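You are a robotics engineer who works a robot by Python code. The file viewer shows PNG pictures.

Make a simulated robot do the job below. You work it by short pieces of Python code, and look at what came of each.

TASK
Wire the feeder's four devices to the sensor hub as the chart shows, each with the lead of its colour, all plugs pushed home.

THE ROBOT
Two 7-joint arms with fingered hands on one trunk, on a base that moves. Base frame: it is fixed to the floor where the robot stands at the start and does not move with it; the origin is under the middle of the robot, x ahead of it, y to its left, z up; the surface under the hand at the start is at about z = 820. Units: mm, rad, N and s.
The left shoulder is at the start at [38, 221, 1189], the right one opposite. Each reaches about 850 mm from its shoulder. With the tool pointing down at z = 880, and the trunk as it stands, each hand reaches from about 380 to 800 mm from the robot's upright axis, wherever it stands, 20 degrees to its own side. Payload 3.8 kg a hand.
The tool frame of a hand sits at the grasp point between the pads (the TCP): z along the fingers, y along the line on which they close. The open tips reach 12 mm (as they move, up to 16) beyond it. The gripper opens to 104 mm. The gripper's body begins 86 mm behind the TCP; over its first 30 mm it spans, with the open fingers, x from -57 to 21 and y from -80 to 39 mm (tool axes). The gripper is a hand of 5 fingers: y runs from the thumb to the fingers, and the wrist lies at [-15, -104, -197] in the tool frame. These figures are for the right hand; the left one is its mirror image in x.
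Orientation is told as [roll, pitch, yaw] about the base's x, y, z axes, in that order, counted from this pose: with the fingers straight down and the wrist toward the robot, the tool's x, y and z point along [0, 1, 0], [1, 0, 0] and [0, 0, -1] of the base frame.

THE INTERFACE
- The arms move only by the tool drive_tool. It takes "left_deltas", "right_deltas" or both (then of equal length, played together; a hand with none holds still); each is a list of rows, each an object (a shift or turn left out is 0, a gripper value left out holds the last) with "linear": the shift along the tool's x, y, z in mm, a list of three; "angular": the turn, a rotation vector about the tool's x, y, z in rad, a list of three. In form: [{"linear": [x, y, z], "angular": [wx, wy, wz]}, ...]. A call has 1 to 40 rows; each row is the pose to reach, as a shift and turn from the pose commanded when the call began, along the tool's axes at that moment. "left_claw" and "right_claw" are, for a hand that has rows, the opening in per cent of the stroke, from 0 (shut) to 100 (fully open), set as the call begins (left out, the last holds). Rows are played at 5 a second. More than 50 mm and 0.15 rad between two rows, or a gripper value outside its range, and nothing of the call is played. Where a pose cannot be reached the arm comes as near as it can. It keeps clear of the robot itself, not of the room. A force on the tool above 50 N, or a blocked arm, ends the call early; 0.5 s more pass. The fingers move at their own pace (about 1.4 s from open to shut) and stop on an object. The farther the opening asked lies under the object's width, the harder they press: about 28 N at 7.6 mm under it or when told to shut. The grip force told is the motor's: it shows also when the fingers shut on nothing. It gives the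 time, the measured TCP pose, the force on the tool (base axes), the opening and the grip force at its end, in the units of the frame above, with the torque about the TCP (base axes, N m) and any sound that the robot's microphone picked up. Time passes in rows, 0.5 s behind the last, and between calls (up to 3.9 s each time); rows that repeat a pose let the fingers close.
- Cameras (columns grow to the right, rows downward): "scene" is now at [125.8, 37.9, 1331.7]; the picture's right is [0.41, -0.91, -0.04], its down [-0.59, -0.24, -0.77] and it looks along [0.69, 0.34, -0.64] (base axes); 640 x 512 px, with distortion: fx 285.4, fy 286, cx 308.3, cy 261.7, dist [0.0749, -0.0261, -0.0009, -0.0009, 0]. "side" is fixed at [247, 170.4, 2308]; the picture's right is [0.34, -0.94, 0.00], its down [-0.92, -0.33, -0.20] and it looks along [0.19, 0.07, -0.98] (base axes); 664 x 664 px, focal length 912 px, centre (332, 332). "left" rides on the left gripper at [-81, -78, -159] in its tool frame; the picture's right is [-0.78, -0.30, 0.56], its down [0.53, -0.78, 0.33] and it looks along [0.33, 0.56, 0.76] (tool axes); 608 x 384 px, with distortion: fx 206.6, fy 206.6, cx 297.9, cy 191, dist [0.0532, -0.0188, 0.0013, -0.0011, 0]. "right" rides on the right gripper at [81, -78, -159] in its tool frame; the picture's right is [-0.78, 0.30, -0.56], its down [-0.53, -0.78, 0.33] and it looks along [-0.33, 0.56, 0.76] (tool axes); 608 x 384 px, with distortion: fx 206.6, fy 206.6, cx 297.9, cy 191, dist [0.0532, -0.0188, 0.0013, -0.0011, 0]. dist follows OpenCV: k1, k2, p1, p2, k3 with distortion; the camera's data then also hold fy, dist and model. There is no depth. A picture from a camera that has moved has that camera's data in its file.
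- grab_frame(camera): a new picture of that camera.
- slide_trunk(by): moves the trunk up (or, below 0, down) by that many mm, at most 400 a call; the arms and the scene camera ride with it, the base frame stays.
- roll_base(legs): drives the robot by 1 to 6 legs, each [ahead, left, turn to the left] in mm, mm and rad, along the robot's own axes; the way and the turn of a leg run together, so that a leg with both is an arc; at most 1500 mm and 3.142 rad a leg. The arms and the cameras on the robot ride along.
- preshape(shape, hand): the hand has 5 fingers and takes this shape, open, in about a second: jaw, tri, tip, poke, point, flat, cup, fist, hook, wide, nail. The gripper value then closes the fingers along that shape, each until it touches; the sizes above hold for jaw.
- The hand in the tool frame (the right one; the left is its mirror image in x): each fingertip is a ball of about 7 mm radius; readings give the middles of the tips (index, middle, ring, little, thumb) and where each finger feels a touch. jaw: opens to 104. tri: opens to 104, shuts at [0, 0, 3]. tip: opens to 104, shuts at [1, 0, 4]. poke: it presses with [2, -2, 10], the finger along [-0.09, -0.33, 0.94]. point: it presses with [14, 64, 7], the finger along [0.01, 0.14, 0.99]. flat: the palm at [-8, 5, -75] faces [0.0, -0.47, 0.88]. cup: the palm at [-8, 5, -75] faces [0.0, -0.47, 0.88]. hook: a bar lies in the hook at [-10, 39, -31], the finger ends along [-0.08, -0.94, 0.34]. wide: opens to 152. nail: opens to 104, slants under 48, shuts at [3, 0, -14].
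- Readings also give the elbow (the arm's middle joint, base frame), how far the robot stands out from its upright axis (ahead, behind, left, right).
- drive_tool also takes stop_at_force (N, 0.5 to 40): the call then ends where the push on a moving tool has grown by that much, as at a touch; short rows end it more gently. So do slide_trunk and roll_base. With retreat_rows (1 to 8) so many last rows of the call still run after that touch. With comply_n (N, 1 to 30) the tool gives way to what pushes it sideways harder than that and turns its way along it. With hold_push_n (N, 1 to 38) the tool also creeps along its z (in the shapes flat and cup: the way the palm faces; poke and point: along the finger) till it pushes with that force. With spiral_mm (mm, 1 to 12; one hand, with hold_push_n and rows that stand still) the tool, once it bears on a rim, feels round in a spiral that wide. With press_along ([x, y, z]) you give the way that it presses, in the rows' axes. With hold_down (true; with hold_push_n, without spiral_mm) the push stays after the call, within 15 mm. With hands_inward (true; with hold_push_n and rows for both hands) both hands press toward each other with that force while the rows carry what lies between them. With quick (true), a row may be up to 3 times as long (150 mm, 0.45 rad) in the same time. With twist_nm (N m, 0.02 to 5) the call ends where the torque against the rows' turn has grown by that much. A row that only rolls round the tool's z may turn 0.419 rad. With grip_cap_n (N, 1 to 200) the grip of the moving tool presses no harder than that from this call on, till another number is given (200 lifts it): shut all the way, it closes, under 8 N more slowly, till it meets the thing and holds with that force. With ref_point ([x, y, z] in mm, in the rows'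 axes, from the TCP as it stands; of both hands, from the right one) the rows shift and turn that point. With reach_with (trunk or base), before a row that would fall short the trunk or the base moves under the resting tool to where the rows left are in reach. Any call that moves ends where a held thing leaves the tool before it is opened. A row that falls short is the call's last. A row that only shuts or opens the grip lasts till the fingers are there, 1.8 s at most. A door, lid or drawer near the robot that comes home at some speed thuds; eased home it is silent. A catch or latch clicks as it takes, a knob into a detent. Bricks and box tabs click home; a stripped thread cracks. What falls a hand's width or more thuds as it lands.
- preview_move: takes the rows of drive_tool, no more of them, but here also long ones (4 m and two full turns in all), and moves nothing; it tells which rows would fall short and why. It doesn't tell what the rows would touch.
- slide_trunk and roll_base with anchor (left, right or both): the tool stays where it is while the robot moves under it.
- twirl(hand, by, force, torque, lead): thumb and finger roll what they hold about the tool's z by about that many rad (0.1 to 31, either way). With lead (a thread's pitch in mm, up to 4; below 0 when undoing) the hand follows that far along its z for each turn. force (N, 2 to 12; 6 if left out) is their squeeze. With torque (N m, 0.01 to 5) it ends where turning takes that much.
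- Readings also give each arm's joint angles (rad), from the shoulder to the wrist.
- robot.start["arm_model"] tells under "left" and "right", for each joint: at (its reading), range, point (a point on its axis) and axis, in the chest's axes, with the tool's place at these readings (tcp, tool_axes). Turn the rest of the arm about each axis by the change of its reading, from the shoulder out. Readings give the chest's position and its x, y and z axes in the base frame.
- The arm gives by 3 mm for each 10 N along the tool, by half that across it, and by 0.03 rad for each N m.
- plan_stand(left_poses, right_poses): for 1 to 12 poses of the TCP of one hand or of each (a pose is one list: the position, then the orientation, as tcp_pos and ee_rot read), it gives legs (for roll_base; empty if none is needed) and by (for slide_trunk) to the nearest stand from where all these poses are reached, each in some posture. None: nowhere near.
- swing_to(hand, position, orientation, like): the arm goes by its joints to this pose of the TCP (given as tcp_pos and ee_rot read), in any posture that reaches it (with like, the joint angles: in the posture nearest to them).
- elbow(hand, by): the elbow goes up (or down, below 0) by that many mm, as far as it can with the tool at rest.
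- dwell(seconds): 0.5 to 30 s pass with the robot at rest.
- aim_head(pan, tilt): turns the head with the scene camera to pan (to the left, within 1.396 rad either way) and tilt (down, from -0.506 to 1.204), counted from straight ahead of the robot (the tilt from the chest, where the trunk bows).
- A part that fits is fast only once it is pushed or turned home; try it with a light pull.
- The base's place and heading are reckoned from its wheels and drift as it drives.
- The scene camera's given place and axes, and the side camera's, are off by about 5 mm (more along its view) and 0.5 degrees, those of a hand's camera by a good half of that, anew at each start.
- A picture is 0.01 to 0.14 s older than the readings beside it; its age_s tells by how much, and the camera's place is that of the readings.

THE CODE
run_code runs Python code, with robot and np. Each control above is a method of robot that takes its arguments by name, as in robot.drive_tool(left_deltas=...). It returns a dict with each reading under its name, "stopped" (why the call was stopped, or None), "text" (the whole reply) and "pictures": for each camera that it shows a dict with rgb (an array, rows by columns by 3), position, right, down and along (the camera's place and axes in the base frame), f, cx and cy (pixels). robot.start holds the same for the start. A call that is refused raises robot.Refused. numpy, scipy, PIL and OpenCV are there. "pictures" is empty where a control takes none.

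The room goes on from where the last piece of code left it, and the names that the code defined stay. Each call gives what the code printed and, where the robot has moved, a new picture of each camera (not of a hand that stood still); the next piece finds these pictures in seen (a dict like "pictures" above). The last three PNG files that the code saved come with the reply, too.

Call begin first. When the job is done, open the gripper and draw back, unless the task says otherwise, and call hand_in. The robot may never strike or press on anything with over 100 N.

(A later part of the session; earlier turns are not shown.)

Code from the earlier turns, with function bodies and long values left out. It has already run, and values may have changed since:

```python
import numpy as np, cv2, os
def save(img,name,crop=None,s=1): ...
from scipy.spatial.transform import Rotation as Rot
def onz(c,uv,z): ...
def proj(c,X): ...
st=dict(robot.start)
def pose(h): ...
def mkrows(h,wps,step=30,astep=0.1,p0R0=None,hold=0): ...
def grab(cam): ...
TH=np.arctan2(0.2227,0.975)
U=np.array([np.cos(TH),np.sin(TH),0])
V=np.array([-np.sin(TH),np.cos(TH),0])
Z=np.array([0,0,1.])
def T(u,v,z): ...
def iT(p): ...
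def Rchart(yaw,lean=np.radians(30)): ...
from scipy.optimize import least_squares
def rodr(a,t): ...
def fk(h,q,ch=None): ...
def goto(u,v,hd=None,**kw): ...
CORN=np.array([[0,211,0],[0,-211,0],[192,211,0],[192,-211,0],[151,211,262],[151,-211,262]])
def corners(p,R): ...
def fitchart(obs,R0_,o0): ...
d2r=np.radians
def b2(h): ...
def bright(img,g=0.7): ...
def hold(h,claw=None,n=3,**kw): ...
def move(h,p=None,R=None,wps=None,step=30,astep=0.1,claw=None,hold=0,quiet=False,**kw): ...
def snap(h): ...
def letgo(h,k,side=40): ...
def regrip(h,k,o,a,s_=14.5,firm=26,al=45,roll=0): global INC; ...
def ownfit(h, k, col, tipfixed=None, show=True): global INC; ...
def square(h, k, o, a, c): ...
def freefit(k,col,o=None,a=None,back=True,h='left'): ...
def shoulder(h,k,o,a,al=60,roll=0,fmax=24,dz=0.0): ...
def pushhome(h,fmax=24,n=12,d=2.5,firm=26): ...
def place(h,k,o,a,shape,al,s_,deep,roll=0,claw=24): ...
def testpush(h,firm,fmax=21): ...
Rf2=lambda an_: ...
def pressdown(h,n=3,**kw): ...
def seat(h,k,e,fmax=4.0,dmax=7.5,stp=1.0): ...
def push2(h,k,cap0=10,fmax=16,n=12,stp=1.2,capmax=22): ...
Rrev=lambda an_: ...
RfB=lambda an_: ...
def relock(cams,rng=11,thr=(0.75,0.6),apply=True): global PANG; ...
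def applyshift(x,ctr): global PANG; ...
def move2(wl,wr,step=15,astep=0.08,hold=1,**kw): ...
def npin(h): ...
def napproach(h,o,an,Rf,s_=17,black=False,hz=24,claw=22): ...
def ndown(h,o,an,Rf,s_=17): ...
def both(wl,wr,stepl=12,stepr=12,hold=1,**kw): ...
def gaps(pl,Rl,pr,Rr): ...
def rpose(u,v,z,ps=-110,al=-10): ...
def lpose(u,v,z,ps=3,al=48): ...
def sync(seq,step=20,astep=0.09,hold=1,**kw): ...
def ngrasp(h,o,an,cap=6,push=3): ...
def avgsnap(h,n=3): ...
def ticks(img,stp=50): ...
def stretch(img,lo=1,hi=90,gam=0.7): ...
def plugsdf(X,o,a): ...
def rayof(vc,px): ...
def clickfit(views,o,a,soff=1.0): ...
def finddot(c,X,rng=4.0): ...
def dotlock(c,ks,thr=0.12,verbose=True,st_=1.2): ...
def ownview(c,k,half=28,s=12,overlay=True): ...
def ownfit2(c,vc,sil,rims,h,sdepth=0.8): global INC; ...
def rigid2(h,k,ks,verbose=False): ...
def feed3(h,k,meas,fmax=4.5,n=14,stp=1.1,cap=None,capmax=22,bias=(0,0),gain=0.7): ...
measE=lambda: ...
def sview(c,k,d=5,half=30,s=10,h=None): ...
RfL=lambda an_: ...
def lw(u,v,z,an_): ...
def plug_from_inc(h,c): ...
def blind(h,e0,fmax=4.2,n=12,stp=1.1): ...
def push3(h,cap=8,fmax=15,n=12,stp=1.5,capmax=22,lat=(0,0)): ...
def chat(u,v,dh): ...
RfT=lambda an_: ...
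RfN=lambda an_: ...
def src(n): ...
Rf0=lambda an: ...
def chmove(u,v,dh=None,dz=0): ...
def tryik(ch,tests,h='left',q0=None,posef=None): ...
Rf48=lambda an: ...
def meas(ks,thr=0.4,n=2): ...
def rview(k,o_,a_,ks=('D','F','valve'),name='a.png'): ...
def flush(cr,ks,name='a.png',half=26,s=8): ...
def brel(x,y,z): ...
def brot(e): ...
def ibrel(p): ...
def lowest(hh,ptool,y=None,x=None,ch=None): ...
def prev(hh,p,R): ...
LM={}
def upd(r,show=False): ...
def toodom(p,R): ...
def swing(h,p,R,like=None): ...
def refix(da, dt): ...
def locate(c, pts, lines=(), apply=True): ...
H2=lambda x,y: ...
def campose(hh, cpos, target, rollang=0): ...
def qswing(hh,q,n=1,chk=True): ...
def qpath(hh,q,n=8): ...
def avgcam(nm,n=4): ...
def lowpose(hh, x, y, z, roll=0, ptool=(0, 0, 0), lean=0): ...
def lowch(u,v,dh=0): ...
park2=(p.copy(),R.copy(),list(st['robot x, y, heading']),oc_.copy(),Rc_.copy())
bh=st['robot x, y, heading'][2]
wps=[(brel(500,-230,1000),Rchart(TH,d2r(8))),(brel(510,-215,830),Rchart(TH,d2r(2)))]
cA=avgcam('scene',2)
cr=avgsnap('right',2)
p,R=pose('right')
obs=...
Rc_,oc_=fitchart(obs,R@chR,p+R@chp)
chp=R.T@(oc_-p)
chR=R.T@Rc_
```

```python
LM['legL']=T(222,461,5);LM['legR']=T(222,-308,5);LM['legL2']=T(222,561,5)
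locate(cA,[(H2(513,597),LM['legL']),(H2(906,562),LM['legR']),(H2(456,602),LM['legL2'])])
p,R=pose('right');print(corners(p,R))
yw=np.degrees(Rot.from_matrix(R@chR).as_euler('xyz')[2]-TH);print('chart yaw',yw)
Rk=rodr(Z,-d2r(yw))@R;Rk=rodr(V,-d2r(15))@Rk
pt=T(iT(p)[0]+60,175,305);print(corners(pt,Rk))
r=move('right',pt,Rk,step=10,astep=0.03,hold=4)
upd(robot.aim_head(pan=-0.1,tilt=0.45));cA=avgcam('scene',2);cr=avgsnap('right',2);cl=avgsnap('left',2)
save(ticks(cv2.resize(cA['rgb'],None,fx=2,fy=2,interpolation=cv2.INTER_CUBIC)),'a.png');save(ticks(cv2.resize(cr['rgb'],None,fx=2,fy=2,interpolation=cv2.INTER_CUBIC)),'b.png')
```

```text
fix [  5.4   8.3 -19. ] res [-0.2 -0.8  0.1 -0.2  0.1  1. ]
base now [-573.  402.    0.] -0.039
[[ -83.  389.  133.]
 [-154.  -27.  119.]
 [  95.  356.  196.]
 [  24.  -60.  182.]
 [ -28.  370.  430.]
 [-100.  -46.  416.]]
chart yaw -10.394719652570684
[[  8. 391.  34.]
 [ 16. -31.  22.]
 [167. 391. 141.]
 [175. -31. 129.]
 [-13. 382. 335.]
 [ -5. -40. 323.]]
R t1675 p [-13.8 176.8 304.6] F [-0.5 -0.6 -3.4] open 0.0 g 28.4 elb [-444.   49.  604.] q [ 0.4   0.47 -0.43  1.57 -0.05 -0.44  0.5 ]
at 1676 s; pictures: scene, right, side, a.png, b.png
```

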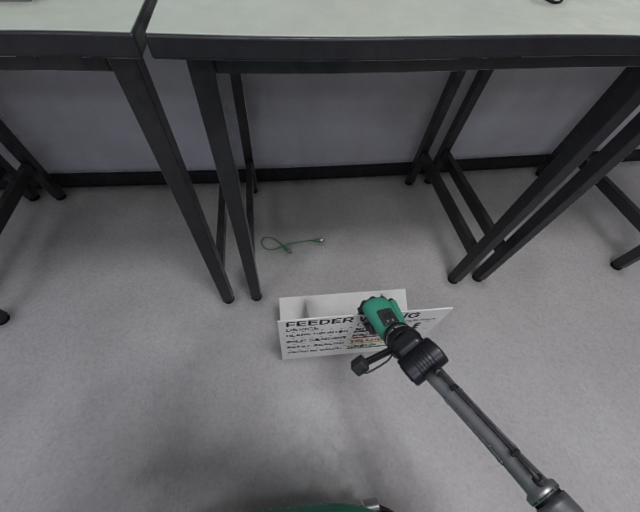

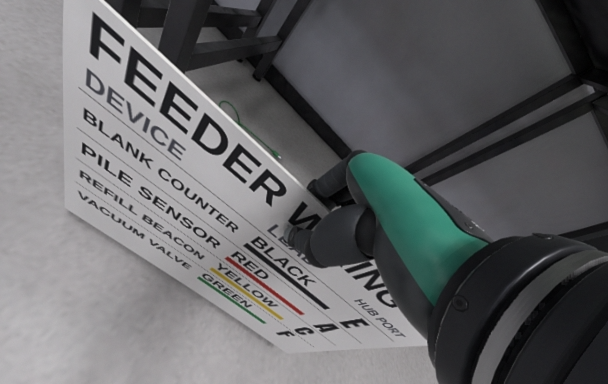

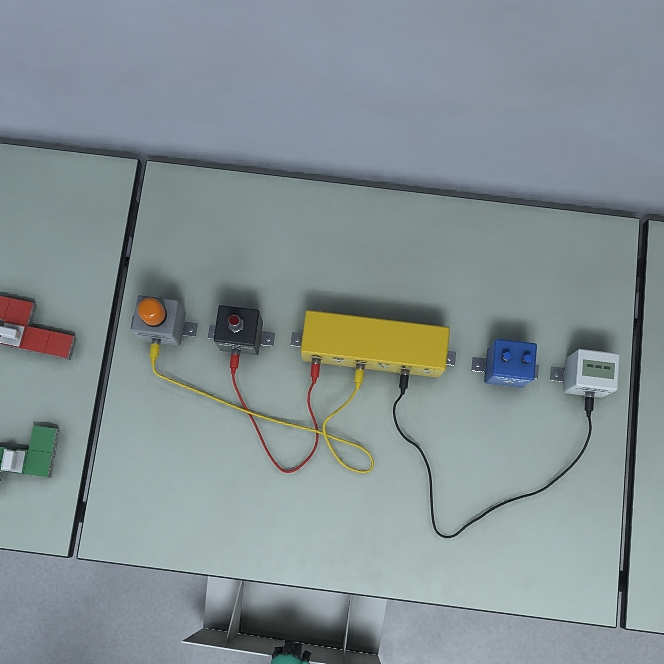

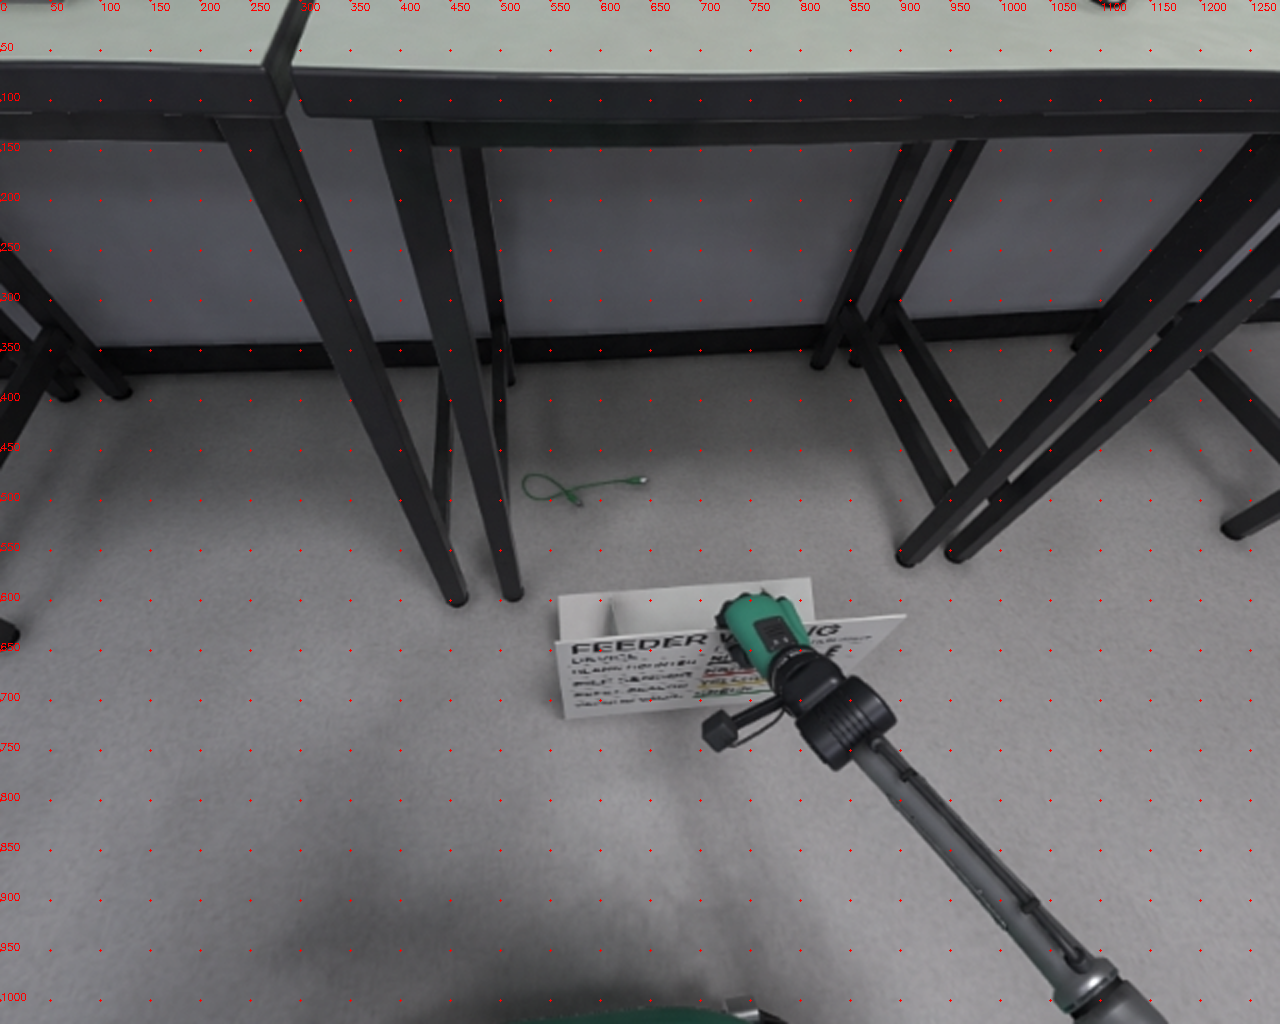

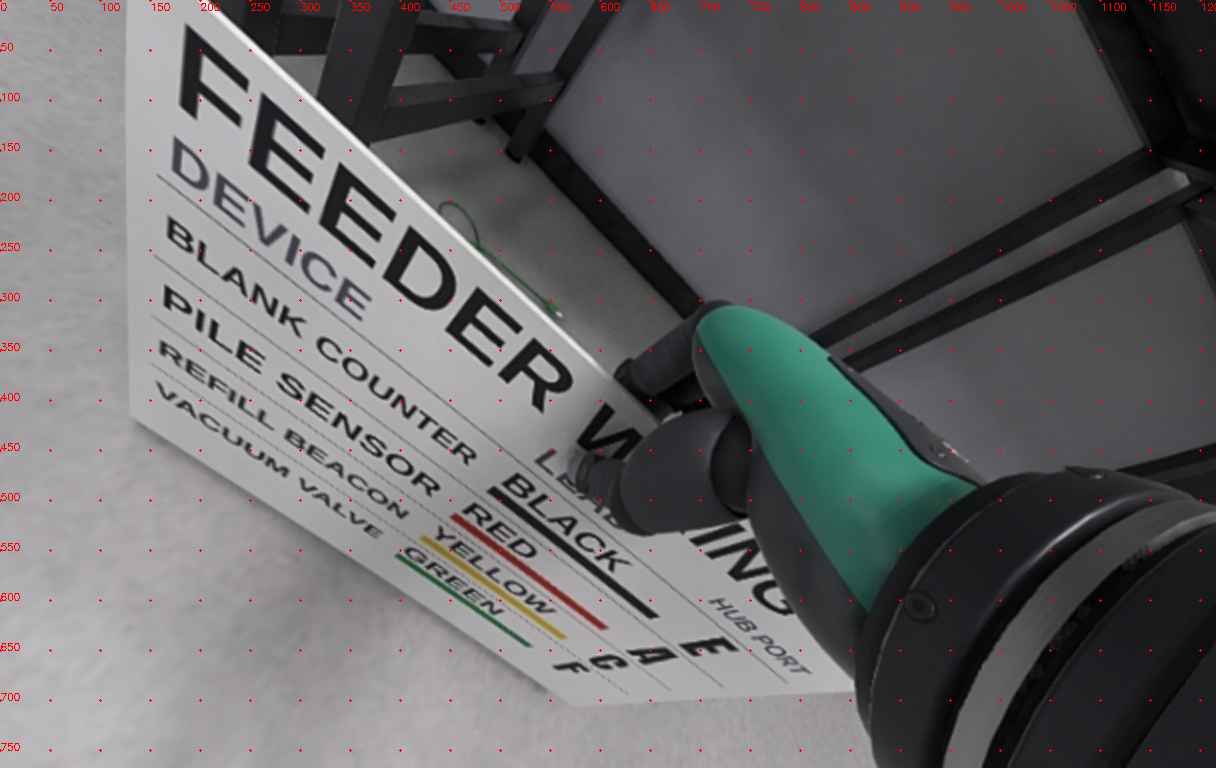

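```python
PINCH=park2[4].T@(park2[0]-park2[3]);print(PINCH)
def fitchart2(obs):
    global chp,chR
    p,R=pose('right');Ra_=R@chR
    def ps(x):
        Rx=Rot.from_rotvec(x[3:]).as_matrix()@Ra_;return Rx,p+x[:3]-Rx@PINCH
    def f(x):
        Rx,ox=ps(x);return np.r_[np.concatenate([proj(c,ox+Rx@CORN[i])-np.array(q) for c,i,q in obs]),x[:3]/1.0]
    s=least_squares(f,np.zeros(6),loss='soft_l1');Rx,ox=ps(s.x);chp=R.T@(ox-p);chR=R.T@Rx
    print('res',s.fun.round(1));print('rpy',np.degrees(Rot.from_matrix(rodr(Z,-TH)@Rx).as_euler('xyz')).round(1));print(corners(p,R))
fitchart2([(cA,0,H2(565,719)),(cA,2,H2(558,597)),(cA,3,H2(811,577)),(cA,4,H2(555,641)),(cA,5,H2(906,615)),(cr,0,H2(130,416)),(cr,1,H2(573,708))])
```

```text
[131.39  -0.79 225.37]
res [-1.9  0.3 -2.  -0.5 -1.9 -0.  -0.9  0.3 -0.5 -0.9  0.7  0.1 -0.1  0.9 -0.2 -1.1  0.1]
rpy [ -0.1 -28.7  -0.9]
[[-18. 387.  44.]
 [-25. -35.  44.]
 [151. 385. 136.]
 [144. -37. 136.]
 [-11. 388. 346.]
 [-18. -34. 346.]]
at 1676 s; pictures: none, as the robot has not moved
```

```python
p,R=pose('right');bu=iT([*st['robot x, y, heading'][:2],0])[0]
pt=T(bu+690,172,300)
r=move('right',pt,R,step=10,hold=2)
pts=fk('right',st['right_joint angles'])[2];print('shoulder',iT(pts[1]).round(),'elbow',iT(pts[3]).round(),'wrist',iT(pts[5]).round(),st['stands out'])
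bv=iT([*st['robot x, y, heading'][:2],0])[1]
goto(-330,bv,st['robot x, y, heading'][2],stop_at_force=4)
print(corners(*pose('right')));b2('right')
```

```text
R t1679 p [117.5 171.4 300.6] F [-0.2 -0.7 -3. ] open 0.0 g 28.3 elb [-311.   79.  619.] q [ 0.9   0.37 -0.62  1.03  0.21 -0.34  0.35]
shoulder [-429.  174.  870.] elbow [-313.   78.  618.] wrist [-24. 140. 471.] [741.0, 381.0, 491.0, 386.0]
  > right_touch: [[7.3, 2.7, 2.8], [-9.9, -0.6, 2.5], [-25.6, -3.5, -2.8], [-40.9, -2.9, -15.8], [0.0, -1.8, 4.1]]
  > stops so far: 1
base [-332.15  400.03    0.  ] 0.18787707933832196
[[356. 382.  40.]
 [351. -40.  40.]
 [524. 380. 132.]
 [519. -42. 133.]
 [362. 382. 342.]
 [357. -40. 343.]]
R t1684 p [360.6 171.6 300.8] F [ 1.   0.7 -3. ] open 0.0 g 27.7 elb [-70.  80. 620.] q [ 0.9   0.37 -0.62  1.03  0.21 -0.34  0.35]
at 1684 s; pictures: scene, right, left, side
```

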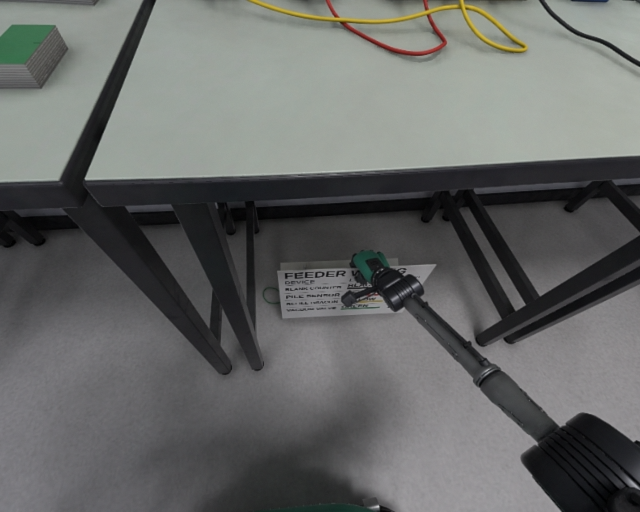

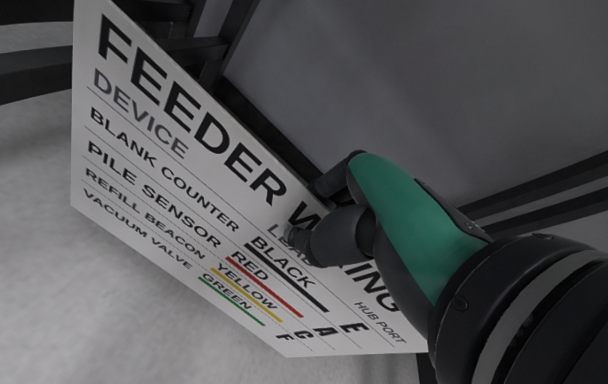

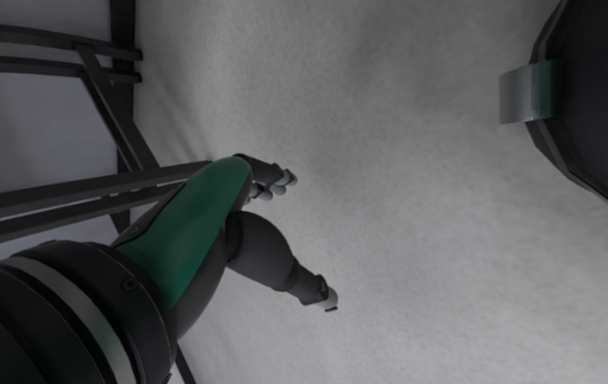

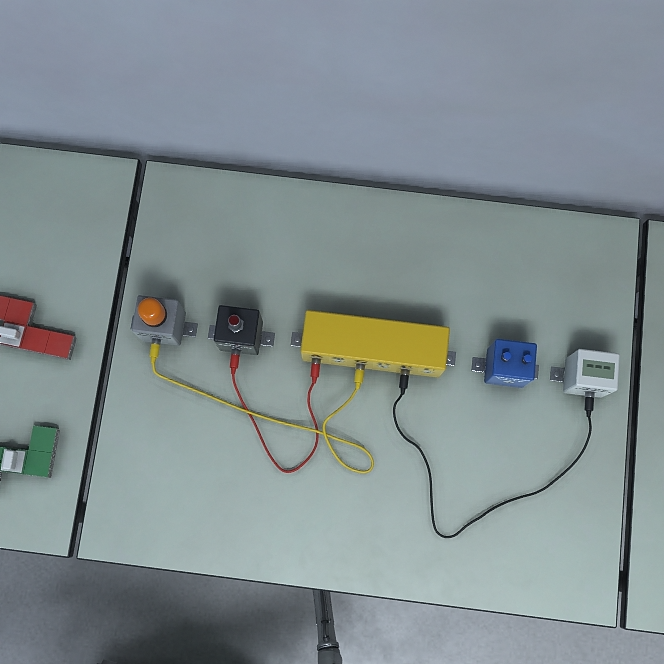

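```python
upd(robot.aim_head(pan=-0.1,tilt=0.95))
goto(-165,bv,st['robot x, y, heading'][2],stop_at_force=4)
print(corners(*pose('right')));b2('right')
cA=avgcam('scene',2);cr=avgsnap('right',3);cl=avgsnap('left',2)
save(ticks(bright(cv2.resize(cA['rgb'],None,fx=2,fy=2,interpolation=cv2.INTER_CUBIC),0.75)),'a.png');save(ticks(bright(cv2.resize(cr['rgb'],None,fx=2,fy=2,interpolation=cv2.INTER_CUBIC),0.75)),'b.png')
```

```text
> right_touch: [[6.3, 1.8, 2.4], [-9.8, -1.0, 2.2], [-26.1, -3.3, -2.2], [-42.7, -2.8, -14.2], [-0.1, -1.5, 2.0]]
  > stops so far: 1
base [-164.39  401.99    0.  ] 0.18287707933832195
[[521. 386.  39.]
 [516. -36.  40.]
 [690. 384. 132.]
 [685. -38. 132.]
 [527. 386. 342.]
 [522. -36. 342.]]
R t1690 p [525.8 175.6 300.3] F [-0.1  0.9 -2.6] open 0.0 g 28.4 elb [ 96.  83. 617.] q [ 0.9   0.37 -0.62  1.03  0.21 -0.34  0.35]
at 1690 s; pictures: scene, right, left, side, a.png, b.png
```

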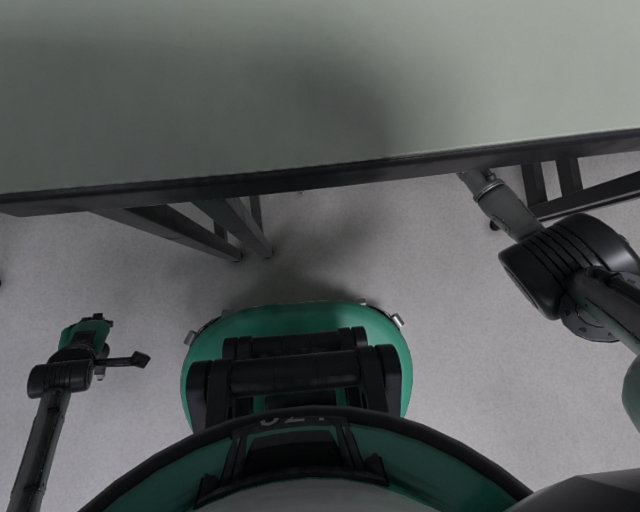

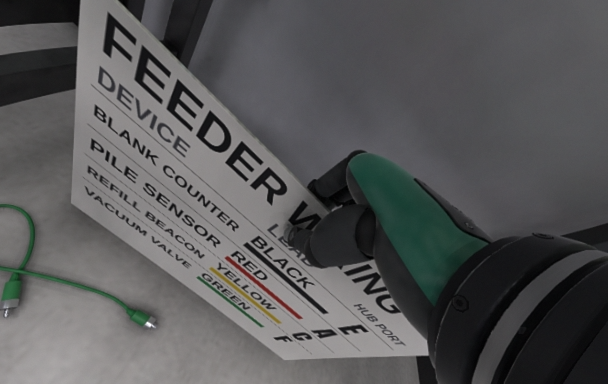

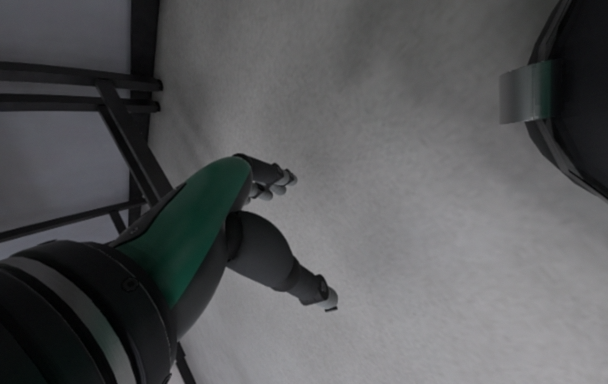

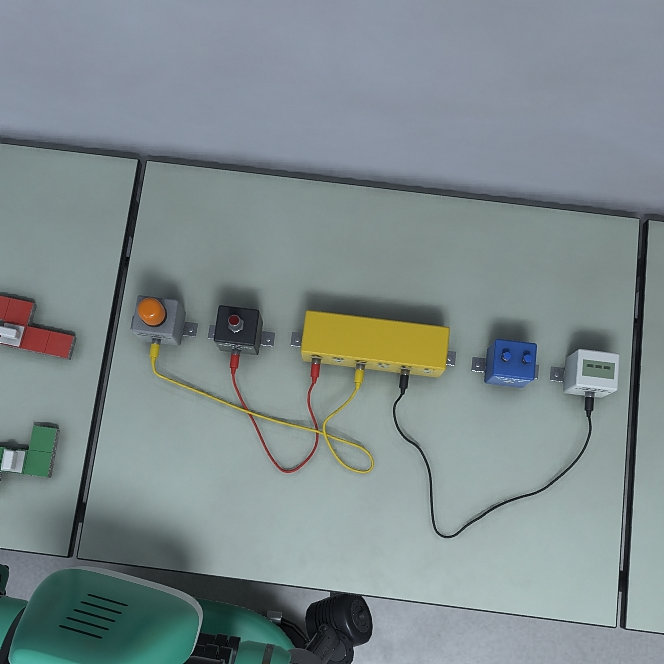

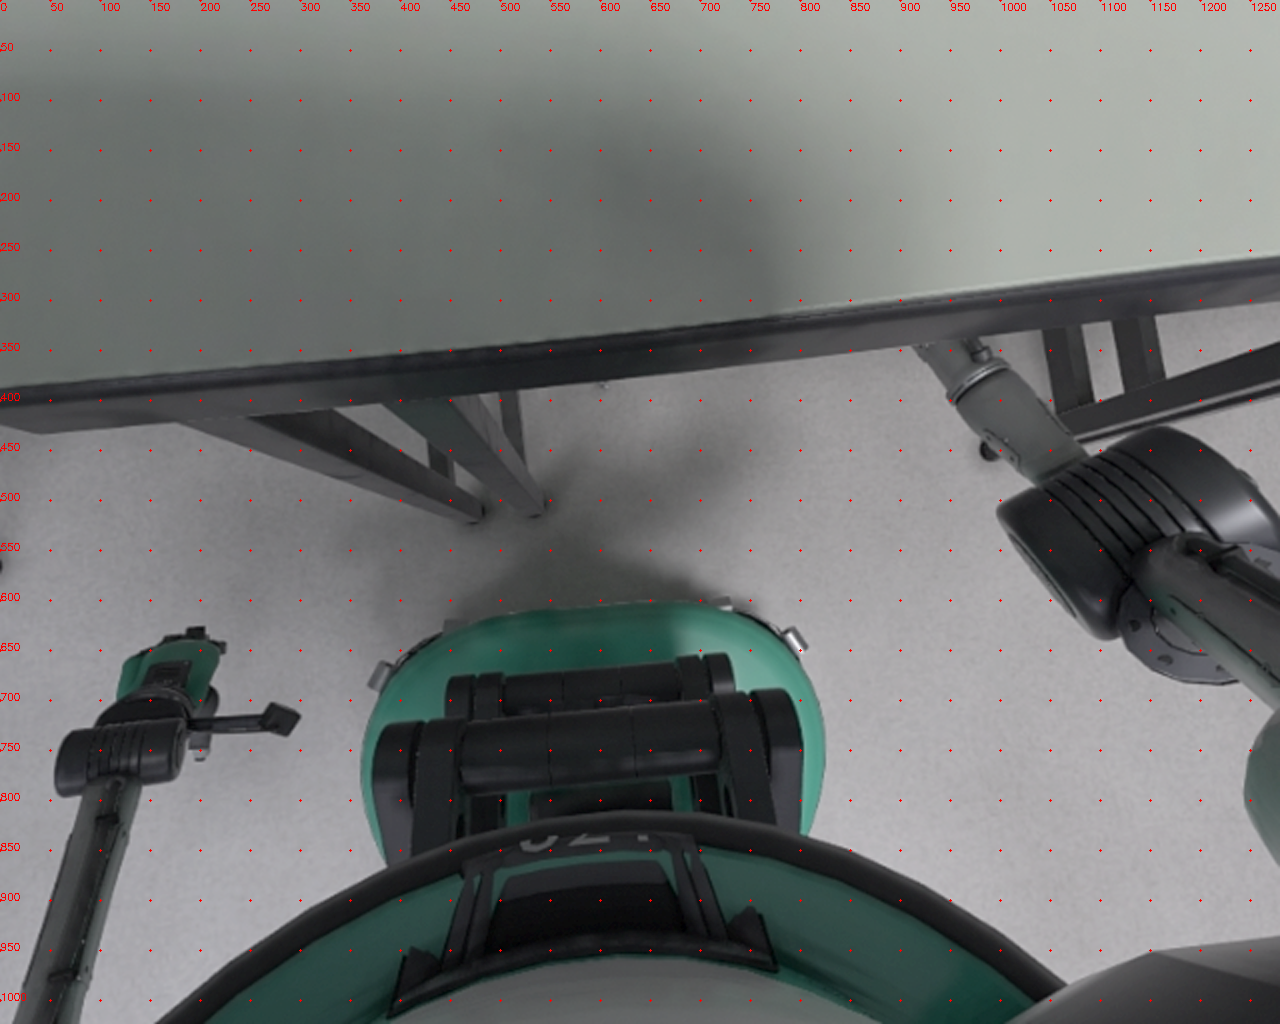

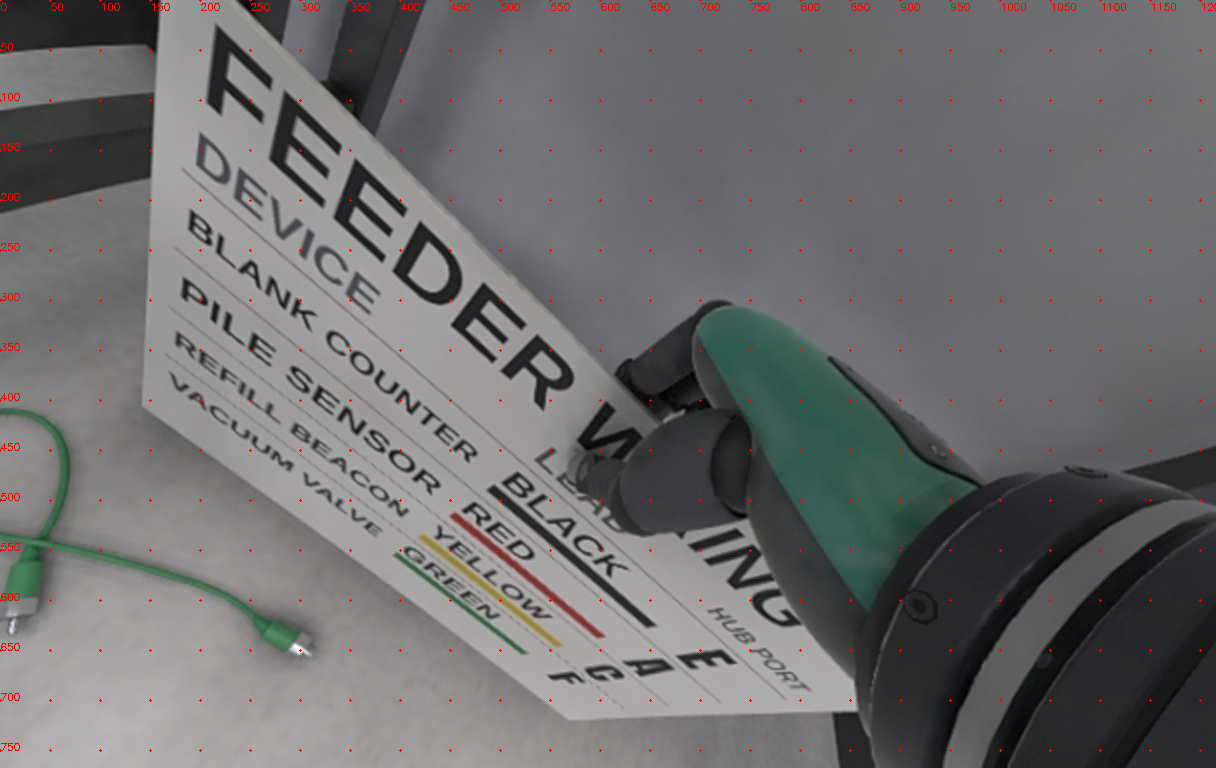

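```python
def fitchart3(obs,lines,wp=1.5):
    global chp,chR
    p,R=pose('right');Ra_=R@chR
    def ps(x):
        Rx=Rot.from_rotvec(x[3:]).as_matrix()@Ra_;return Rx,p+x[:3]-Rx@PINCH
    def f(x):
        Rx,ox=ps(x);out=[np.concatenate([proj(c,ox+Rx@CORN[i])-np.array(q) for c,i,q in obs]),x[:3]/wp]
        for c,i,j,q in lines:
            A_=ox+Rx@CORN[i]-c['position'];B_=ox+Rx@CORN[j]-c['position'];n=np.cross(A_,B_);n/=np.linalg.norm(n);out.append([rayof(c,q)@n*c['f']])
        return np.concatenate(out)
    s=least_squares(f,np.zeros(6),loss='soft_l1');Rx,ox=ps(s.x);chp=R.T@(ox-p);chR=R.T@Rx
    print('res',s.fun.round(1));print('rpy',np.degrees(Rot.from_matrix(rodr(Z,-TH)@Rx).as_euler('xyz')).round(1));print(corners(p,R))
fitchart3([(cr,0,H2(141,405)),(cr,1,H2(568,720))],[(cr,4,5,H2(233,3)),(cr,4,5,H2(480,231)),(cr,4,5,H2(605,368)),(cr,0,4,H2(158,20)),(cr,1,5,H2(850,711))])
for nm,px in [('G1',(302,645)),('G1tail',(255,620)),('G2',(15,615)),('loopfar',(45,420))]: print(nm,iT(onz(cr,H2(*px),6)).round())
```

```text
res [-0.3 -0.1  0.7  0.  -1.   0.4  1.9  1.4 -4.2 -0.5 -2.3  1.1]
rpy [ -0.  -29.1  -2.9]
[[530. 388.  42.]
 [509. -33.  43.]
 [698. 380. 136.]
 [676. -42. 136.]
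 [535. 388. 345.]
 [513. -33. 345.]]
G1 [468. 194.   6.]
G1tail [467. 232.   6.]
G2 [415. 335.   6.]
loopfar [502. 424.   6.]
at 1690 s; pictures: none, as the robot has not moved
```

```python
p,R=pose('right')
r=move('right',p-Z*28,R,step=5,stop_at_force=2,quiet=True)
r=move('right',p-Z*37,R,step=1.5,hold=3,stop_at_force=2);print(st['right_mean force']);print(corners(*pose('right'))[:2])
a=snap('right')['rgb']
goto(-260,bv,st['robot x, y, heading'][2],stop_at_force=5)
hold('right',None,3);b2('right');print(st['right_mean force'])
save(bright(np.vstack([a,snap('right')['rgb']]),0.75),'a.png',s=1.5)
```

```text
R t1694 p [524.9 175.5 263.8] F [-0.1 -0.3 -2. ] open 0.0 g 28.2 elb [116. 104. 617.] q [ 0.96  0.29 -0.65  0.78  0.21 -0.19  0.33]
[0.0023610430989314695, -0.5015918913573912, -1.98]
[[529. 388.   6.]
 [508. -33.   6.]]
  > right_touch: [[6.5, 2.8, 3.1], [-10.4, -0.9, 2.3], [-25.9, -3.8, -1.9], [-40.9, -4.6, -14.9], [-0.6, -2.2, 3.0]]
  > stops so far: 1
base [-256.83  402.61    0.  ] 0.19087707933832196
R t1698 p [432.5 175.5 263.8] F [ 0.1 -0.9 -2.3] open 0.0 g 28.3 elb [ 21. 105. 620.] q [ 0.96  0.29 -0.65  0.78  0.21 -0.19  0.33]
[0.4406900684422144, -0.273847153675908, -1.84]
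at 1698 s; pictures: scene, right, left, side, a.png
```

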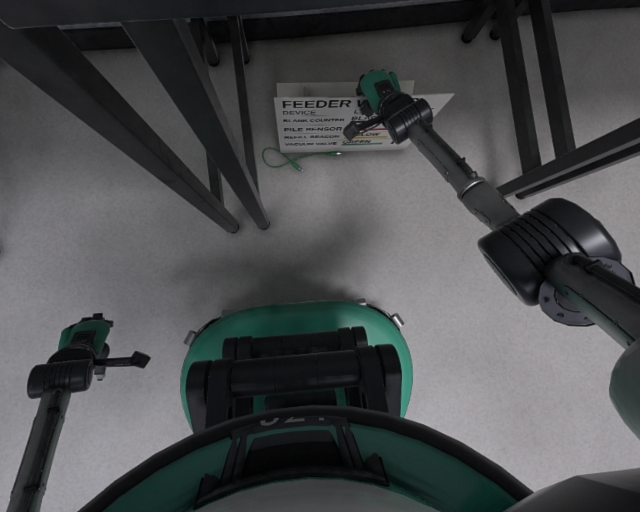

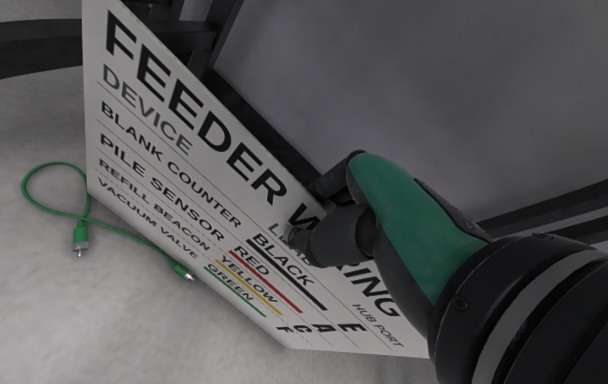

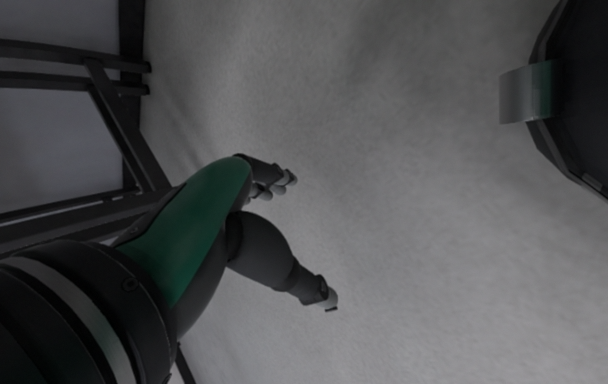

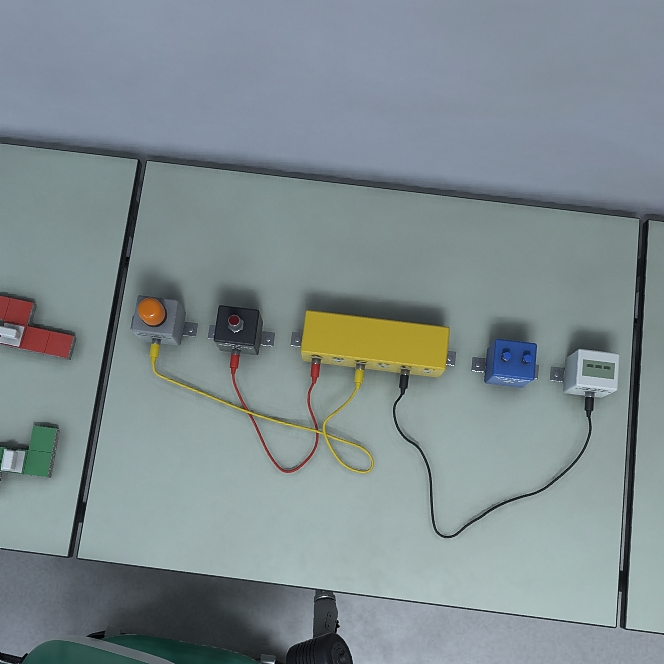

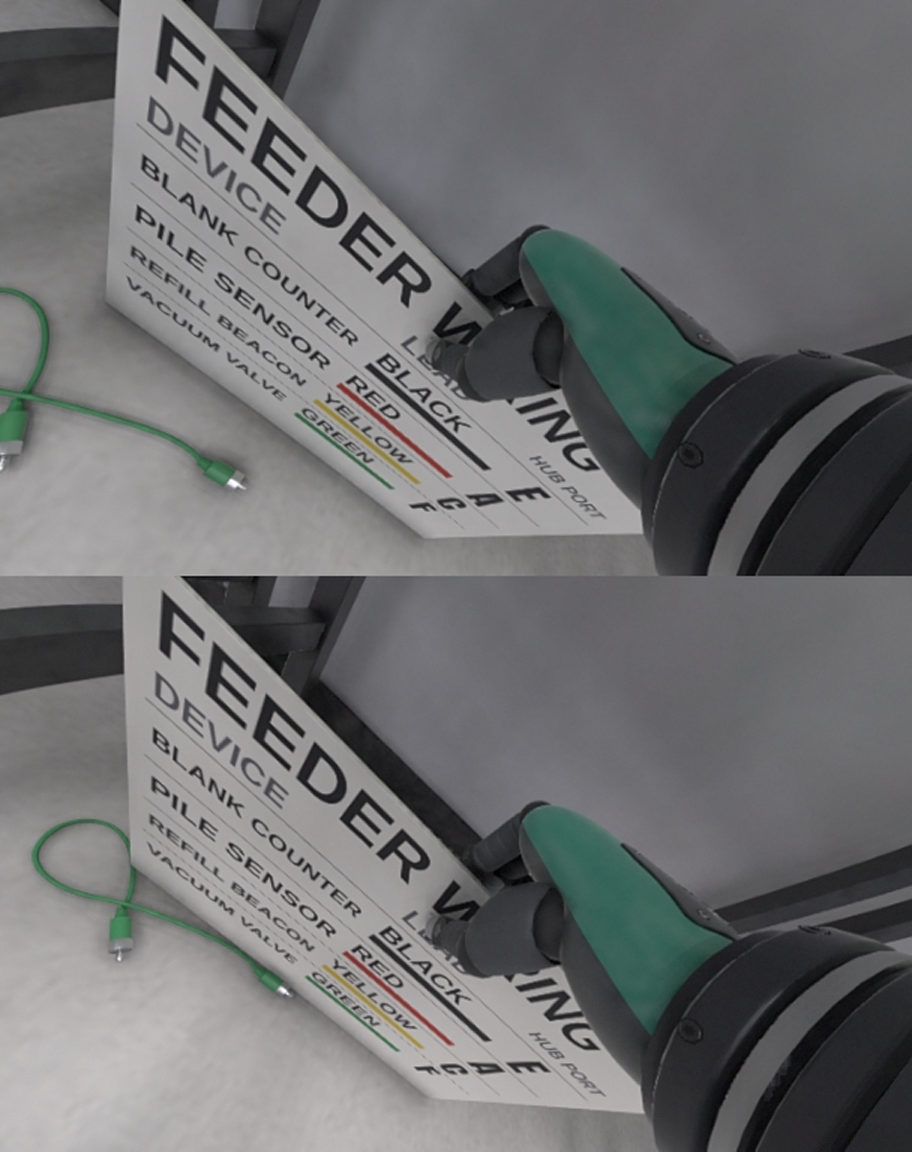

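```python
goto(-410,bv-15,st['robot x, y, heading'][2],stop_at_force=6)
hold('right',None,3);b2('right');print(st['right_mean force'])
upd(robot.aim_head(pan=-0.1,tilt=0.6))
save(bright(snap('right')['rgb'],0.75),'a.png',s=1.5)
```

```text
> right_touch: [[6.6, 2.8, 3.4], [-10.6, -1.2, 2.0], [-25.2, -3.9, -1.8], [-40.9, -4.9, -14.1], [-1.2, -2.6, 3.2]]
  > stops so far: 1
base [-413.54  387.29    0.  ] 0.19587707933832196
R t1702 p [282.7 161.  265.3] F [-0.2  0.2 -1.3] open 0.0 g 28.3 elb [-128.   88.  618.] q [ 0.96  0.29 -0.65  0.79  0.21 -0.19  0.33]
[0.04546136782072826, 0.3375400184213251, -1.87]
at 1704 s; pictures: scene, right, left, side, a.png
```

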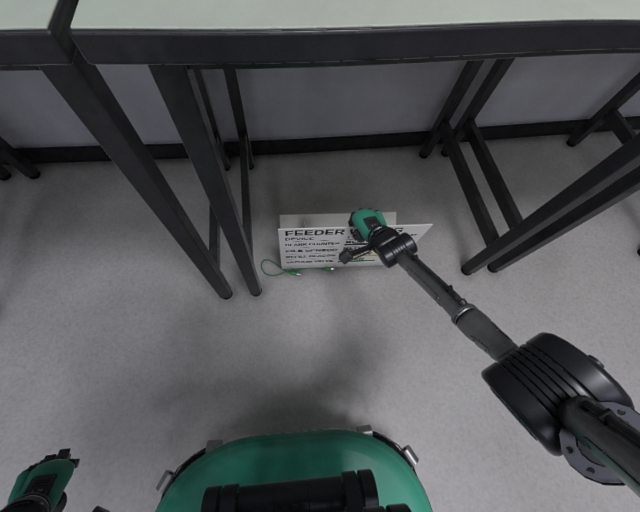

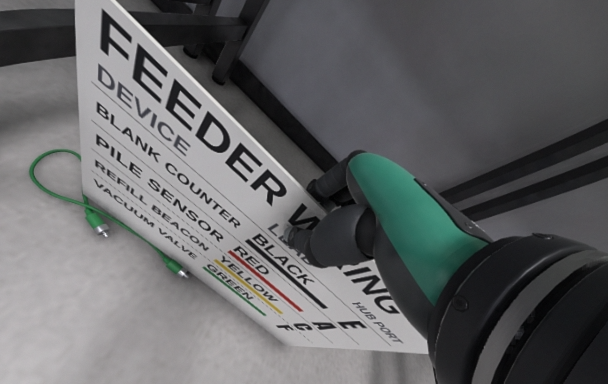

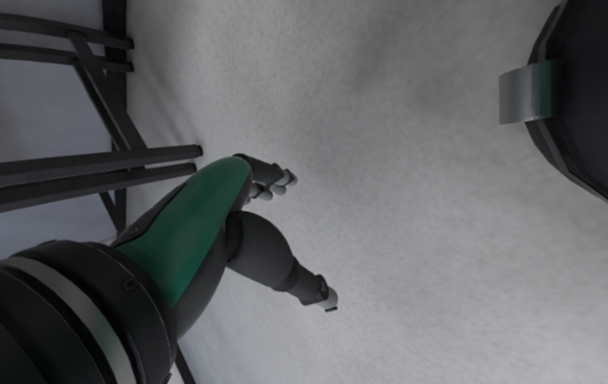

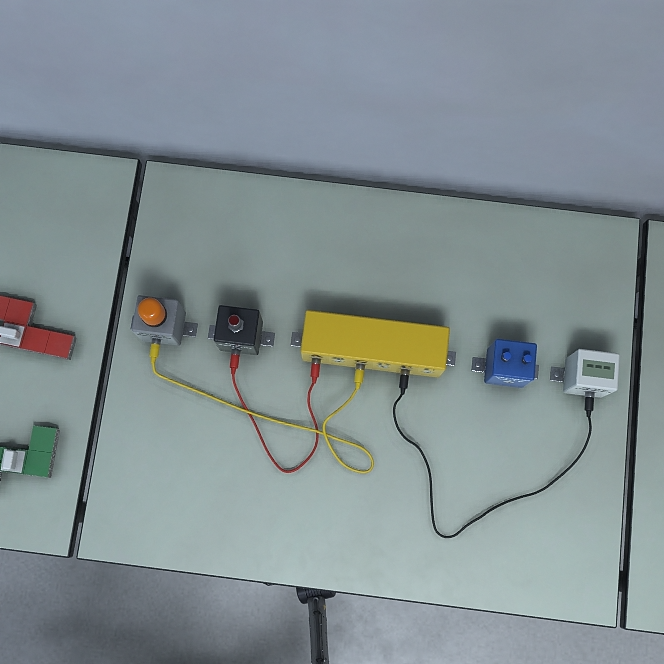

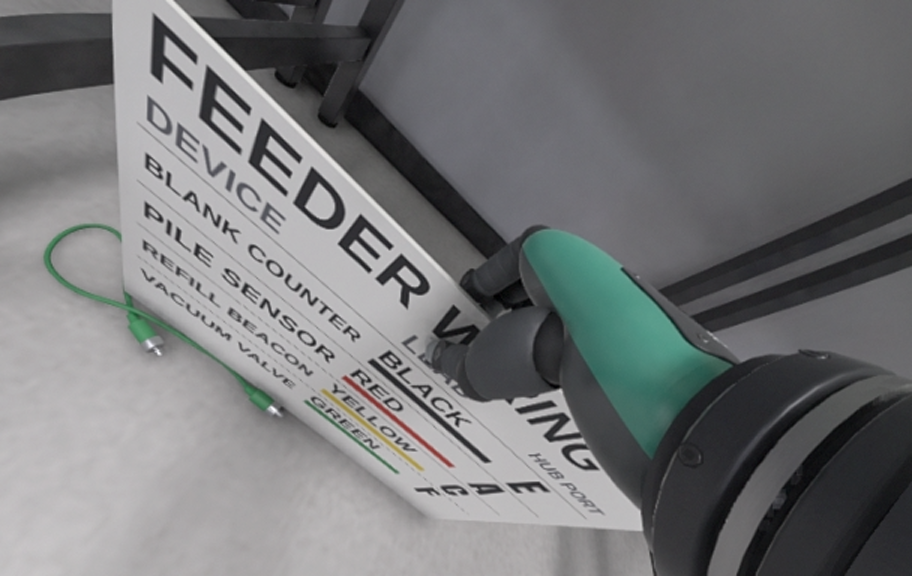

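```python
goto(-585,bv-35,st['robot x, y, heading'][2],stop_at_force=6)
a=snap('right')['rgb'];b2('right')
p,R=pose('right')
r=move('right',p-U*190,R,step=6,hold=3,stop_at_force=5)
upd(robot.aim_head(pan=-0.1,tilt=0.8))
save(bright(np.vstack([a,snap('right')['rgb']]),0.8),'a.png',s=1.5)
```

```text
> right_touch: [[7.0, 3.4, 3.9], [-9.1, -0.5, 2.7], [-26.5, -4.4, -0.3], [-41.7, -4.9, -13.5], [-1.0, -1.2, 2.8]]
  > stops so far: 1
base [-583.45  371.23    0.  ] 0.19587707933832196
R t1708 p [109.6 144.3 263.8] F [ 0.2  0.3 -2.6] open 0.0 g 27.8 elb [-302.   69.  621.] q [ 0.96  0.29 -0.65  0.79  0.21 -0.19  0.33]
R t1717 p [-79.1 143.8 263.3] F [ 0.2 -0.8 -1.6] open 0.0 g 27.7 elb [-500.   46.  601.] q [ 0.22  0.37 -0.3   1.54 -0.12 -0.29  0.39]
at 1718 s; pictures: scene, right, left, side, a.png
```

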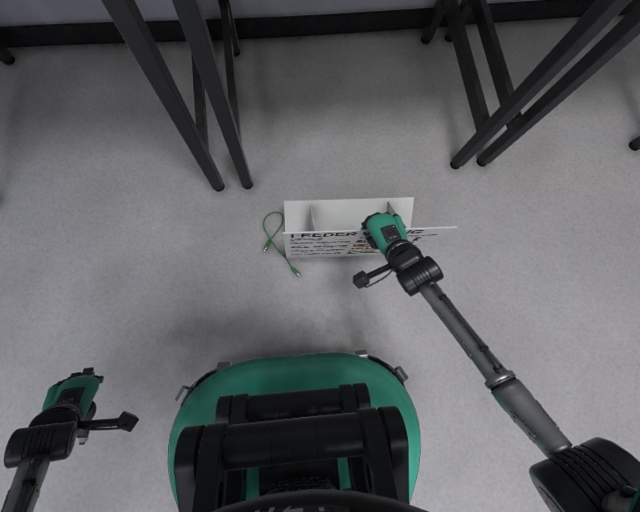

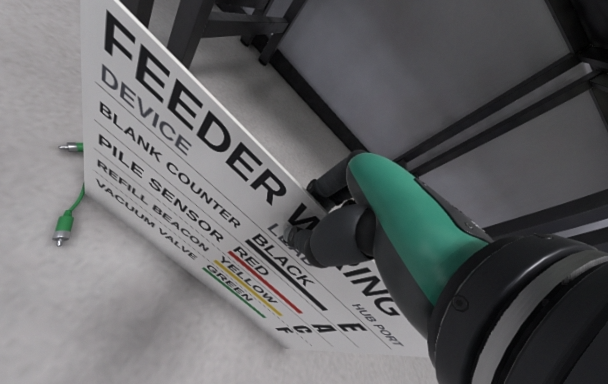

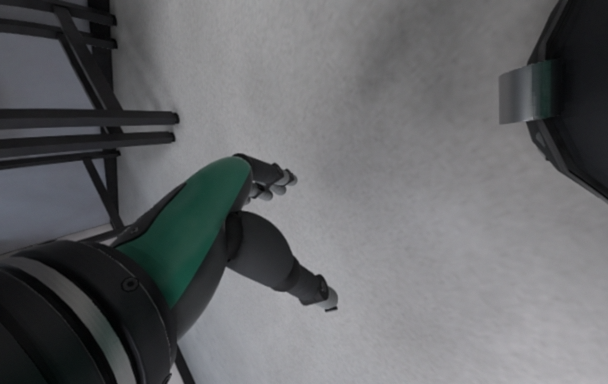

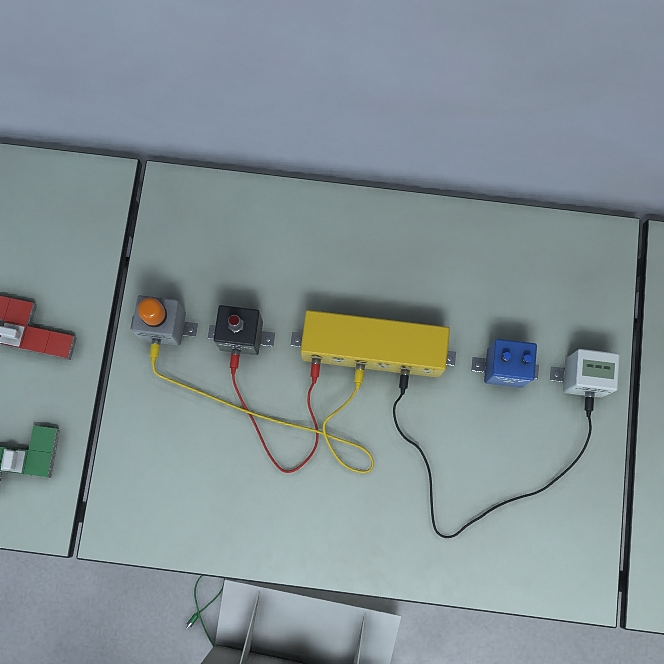

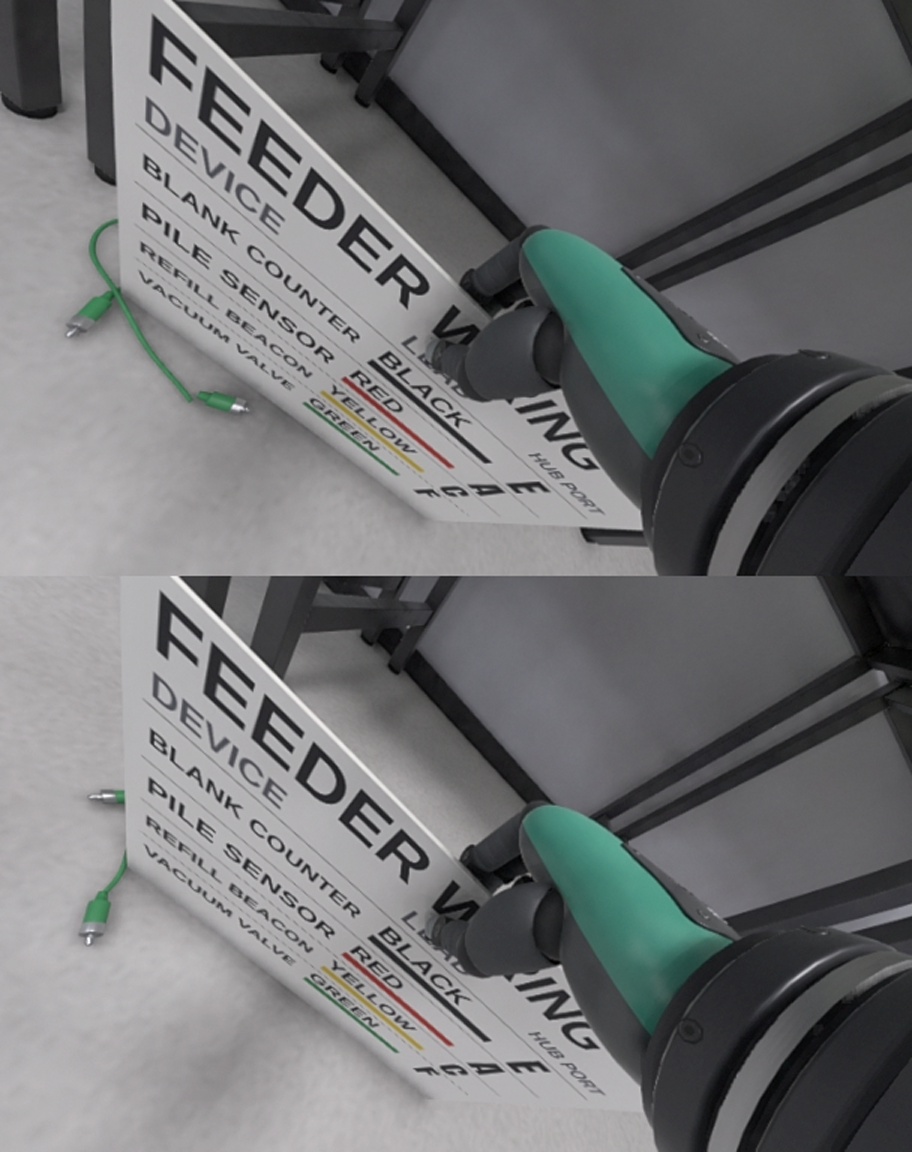

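```python
c=grab('scene');save(c['rgb'],'a.png',s=2)
c2=grab('side');save(c2['rgb'],'b.png',s=1.5)
c3=grab('left');save(bright(c3['rgb'],0.8),'c.png',s=2)
print(corners(*pose('right')))
print(CORN,PINCH)
```

```text
[[-75. 356.   5.]
 [-95. -65.   6.]
 [ 92. 348.  99.]
 [ 72. -73.  99.]
 [-71. 356. 307.]
 [-91. -65. 308.]]
[[   0  211    0]
 [   0 -211    0]
 [ 192  211    0]
 [ 192 -211    0]
 [ 151  211  262]
 [ 151 -211  262]] [131.39  -0.79 225.37]
at 1718 s; pictures: a.png, b.png, c.png
```

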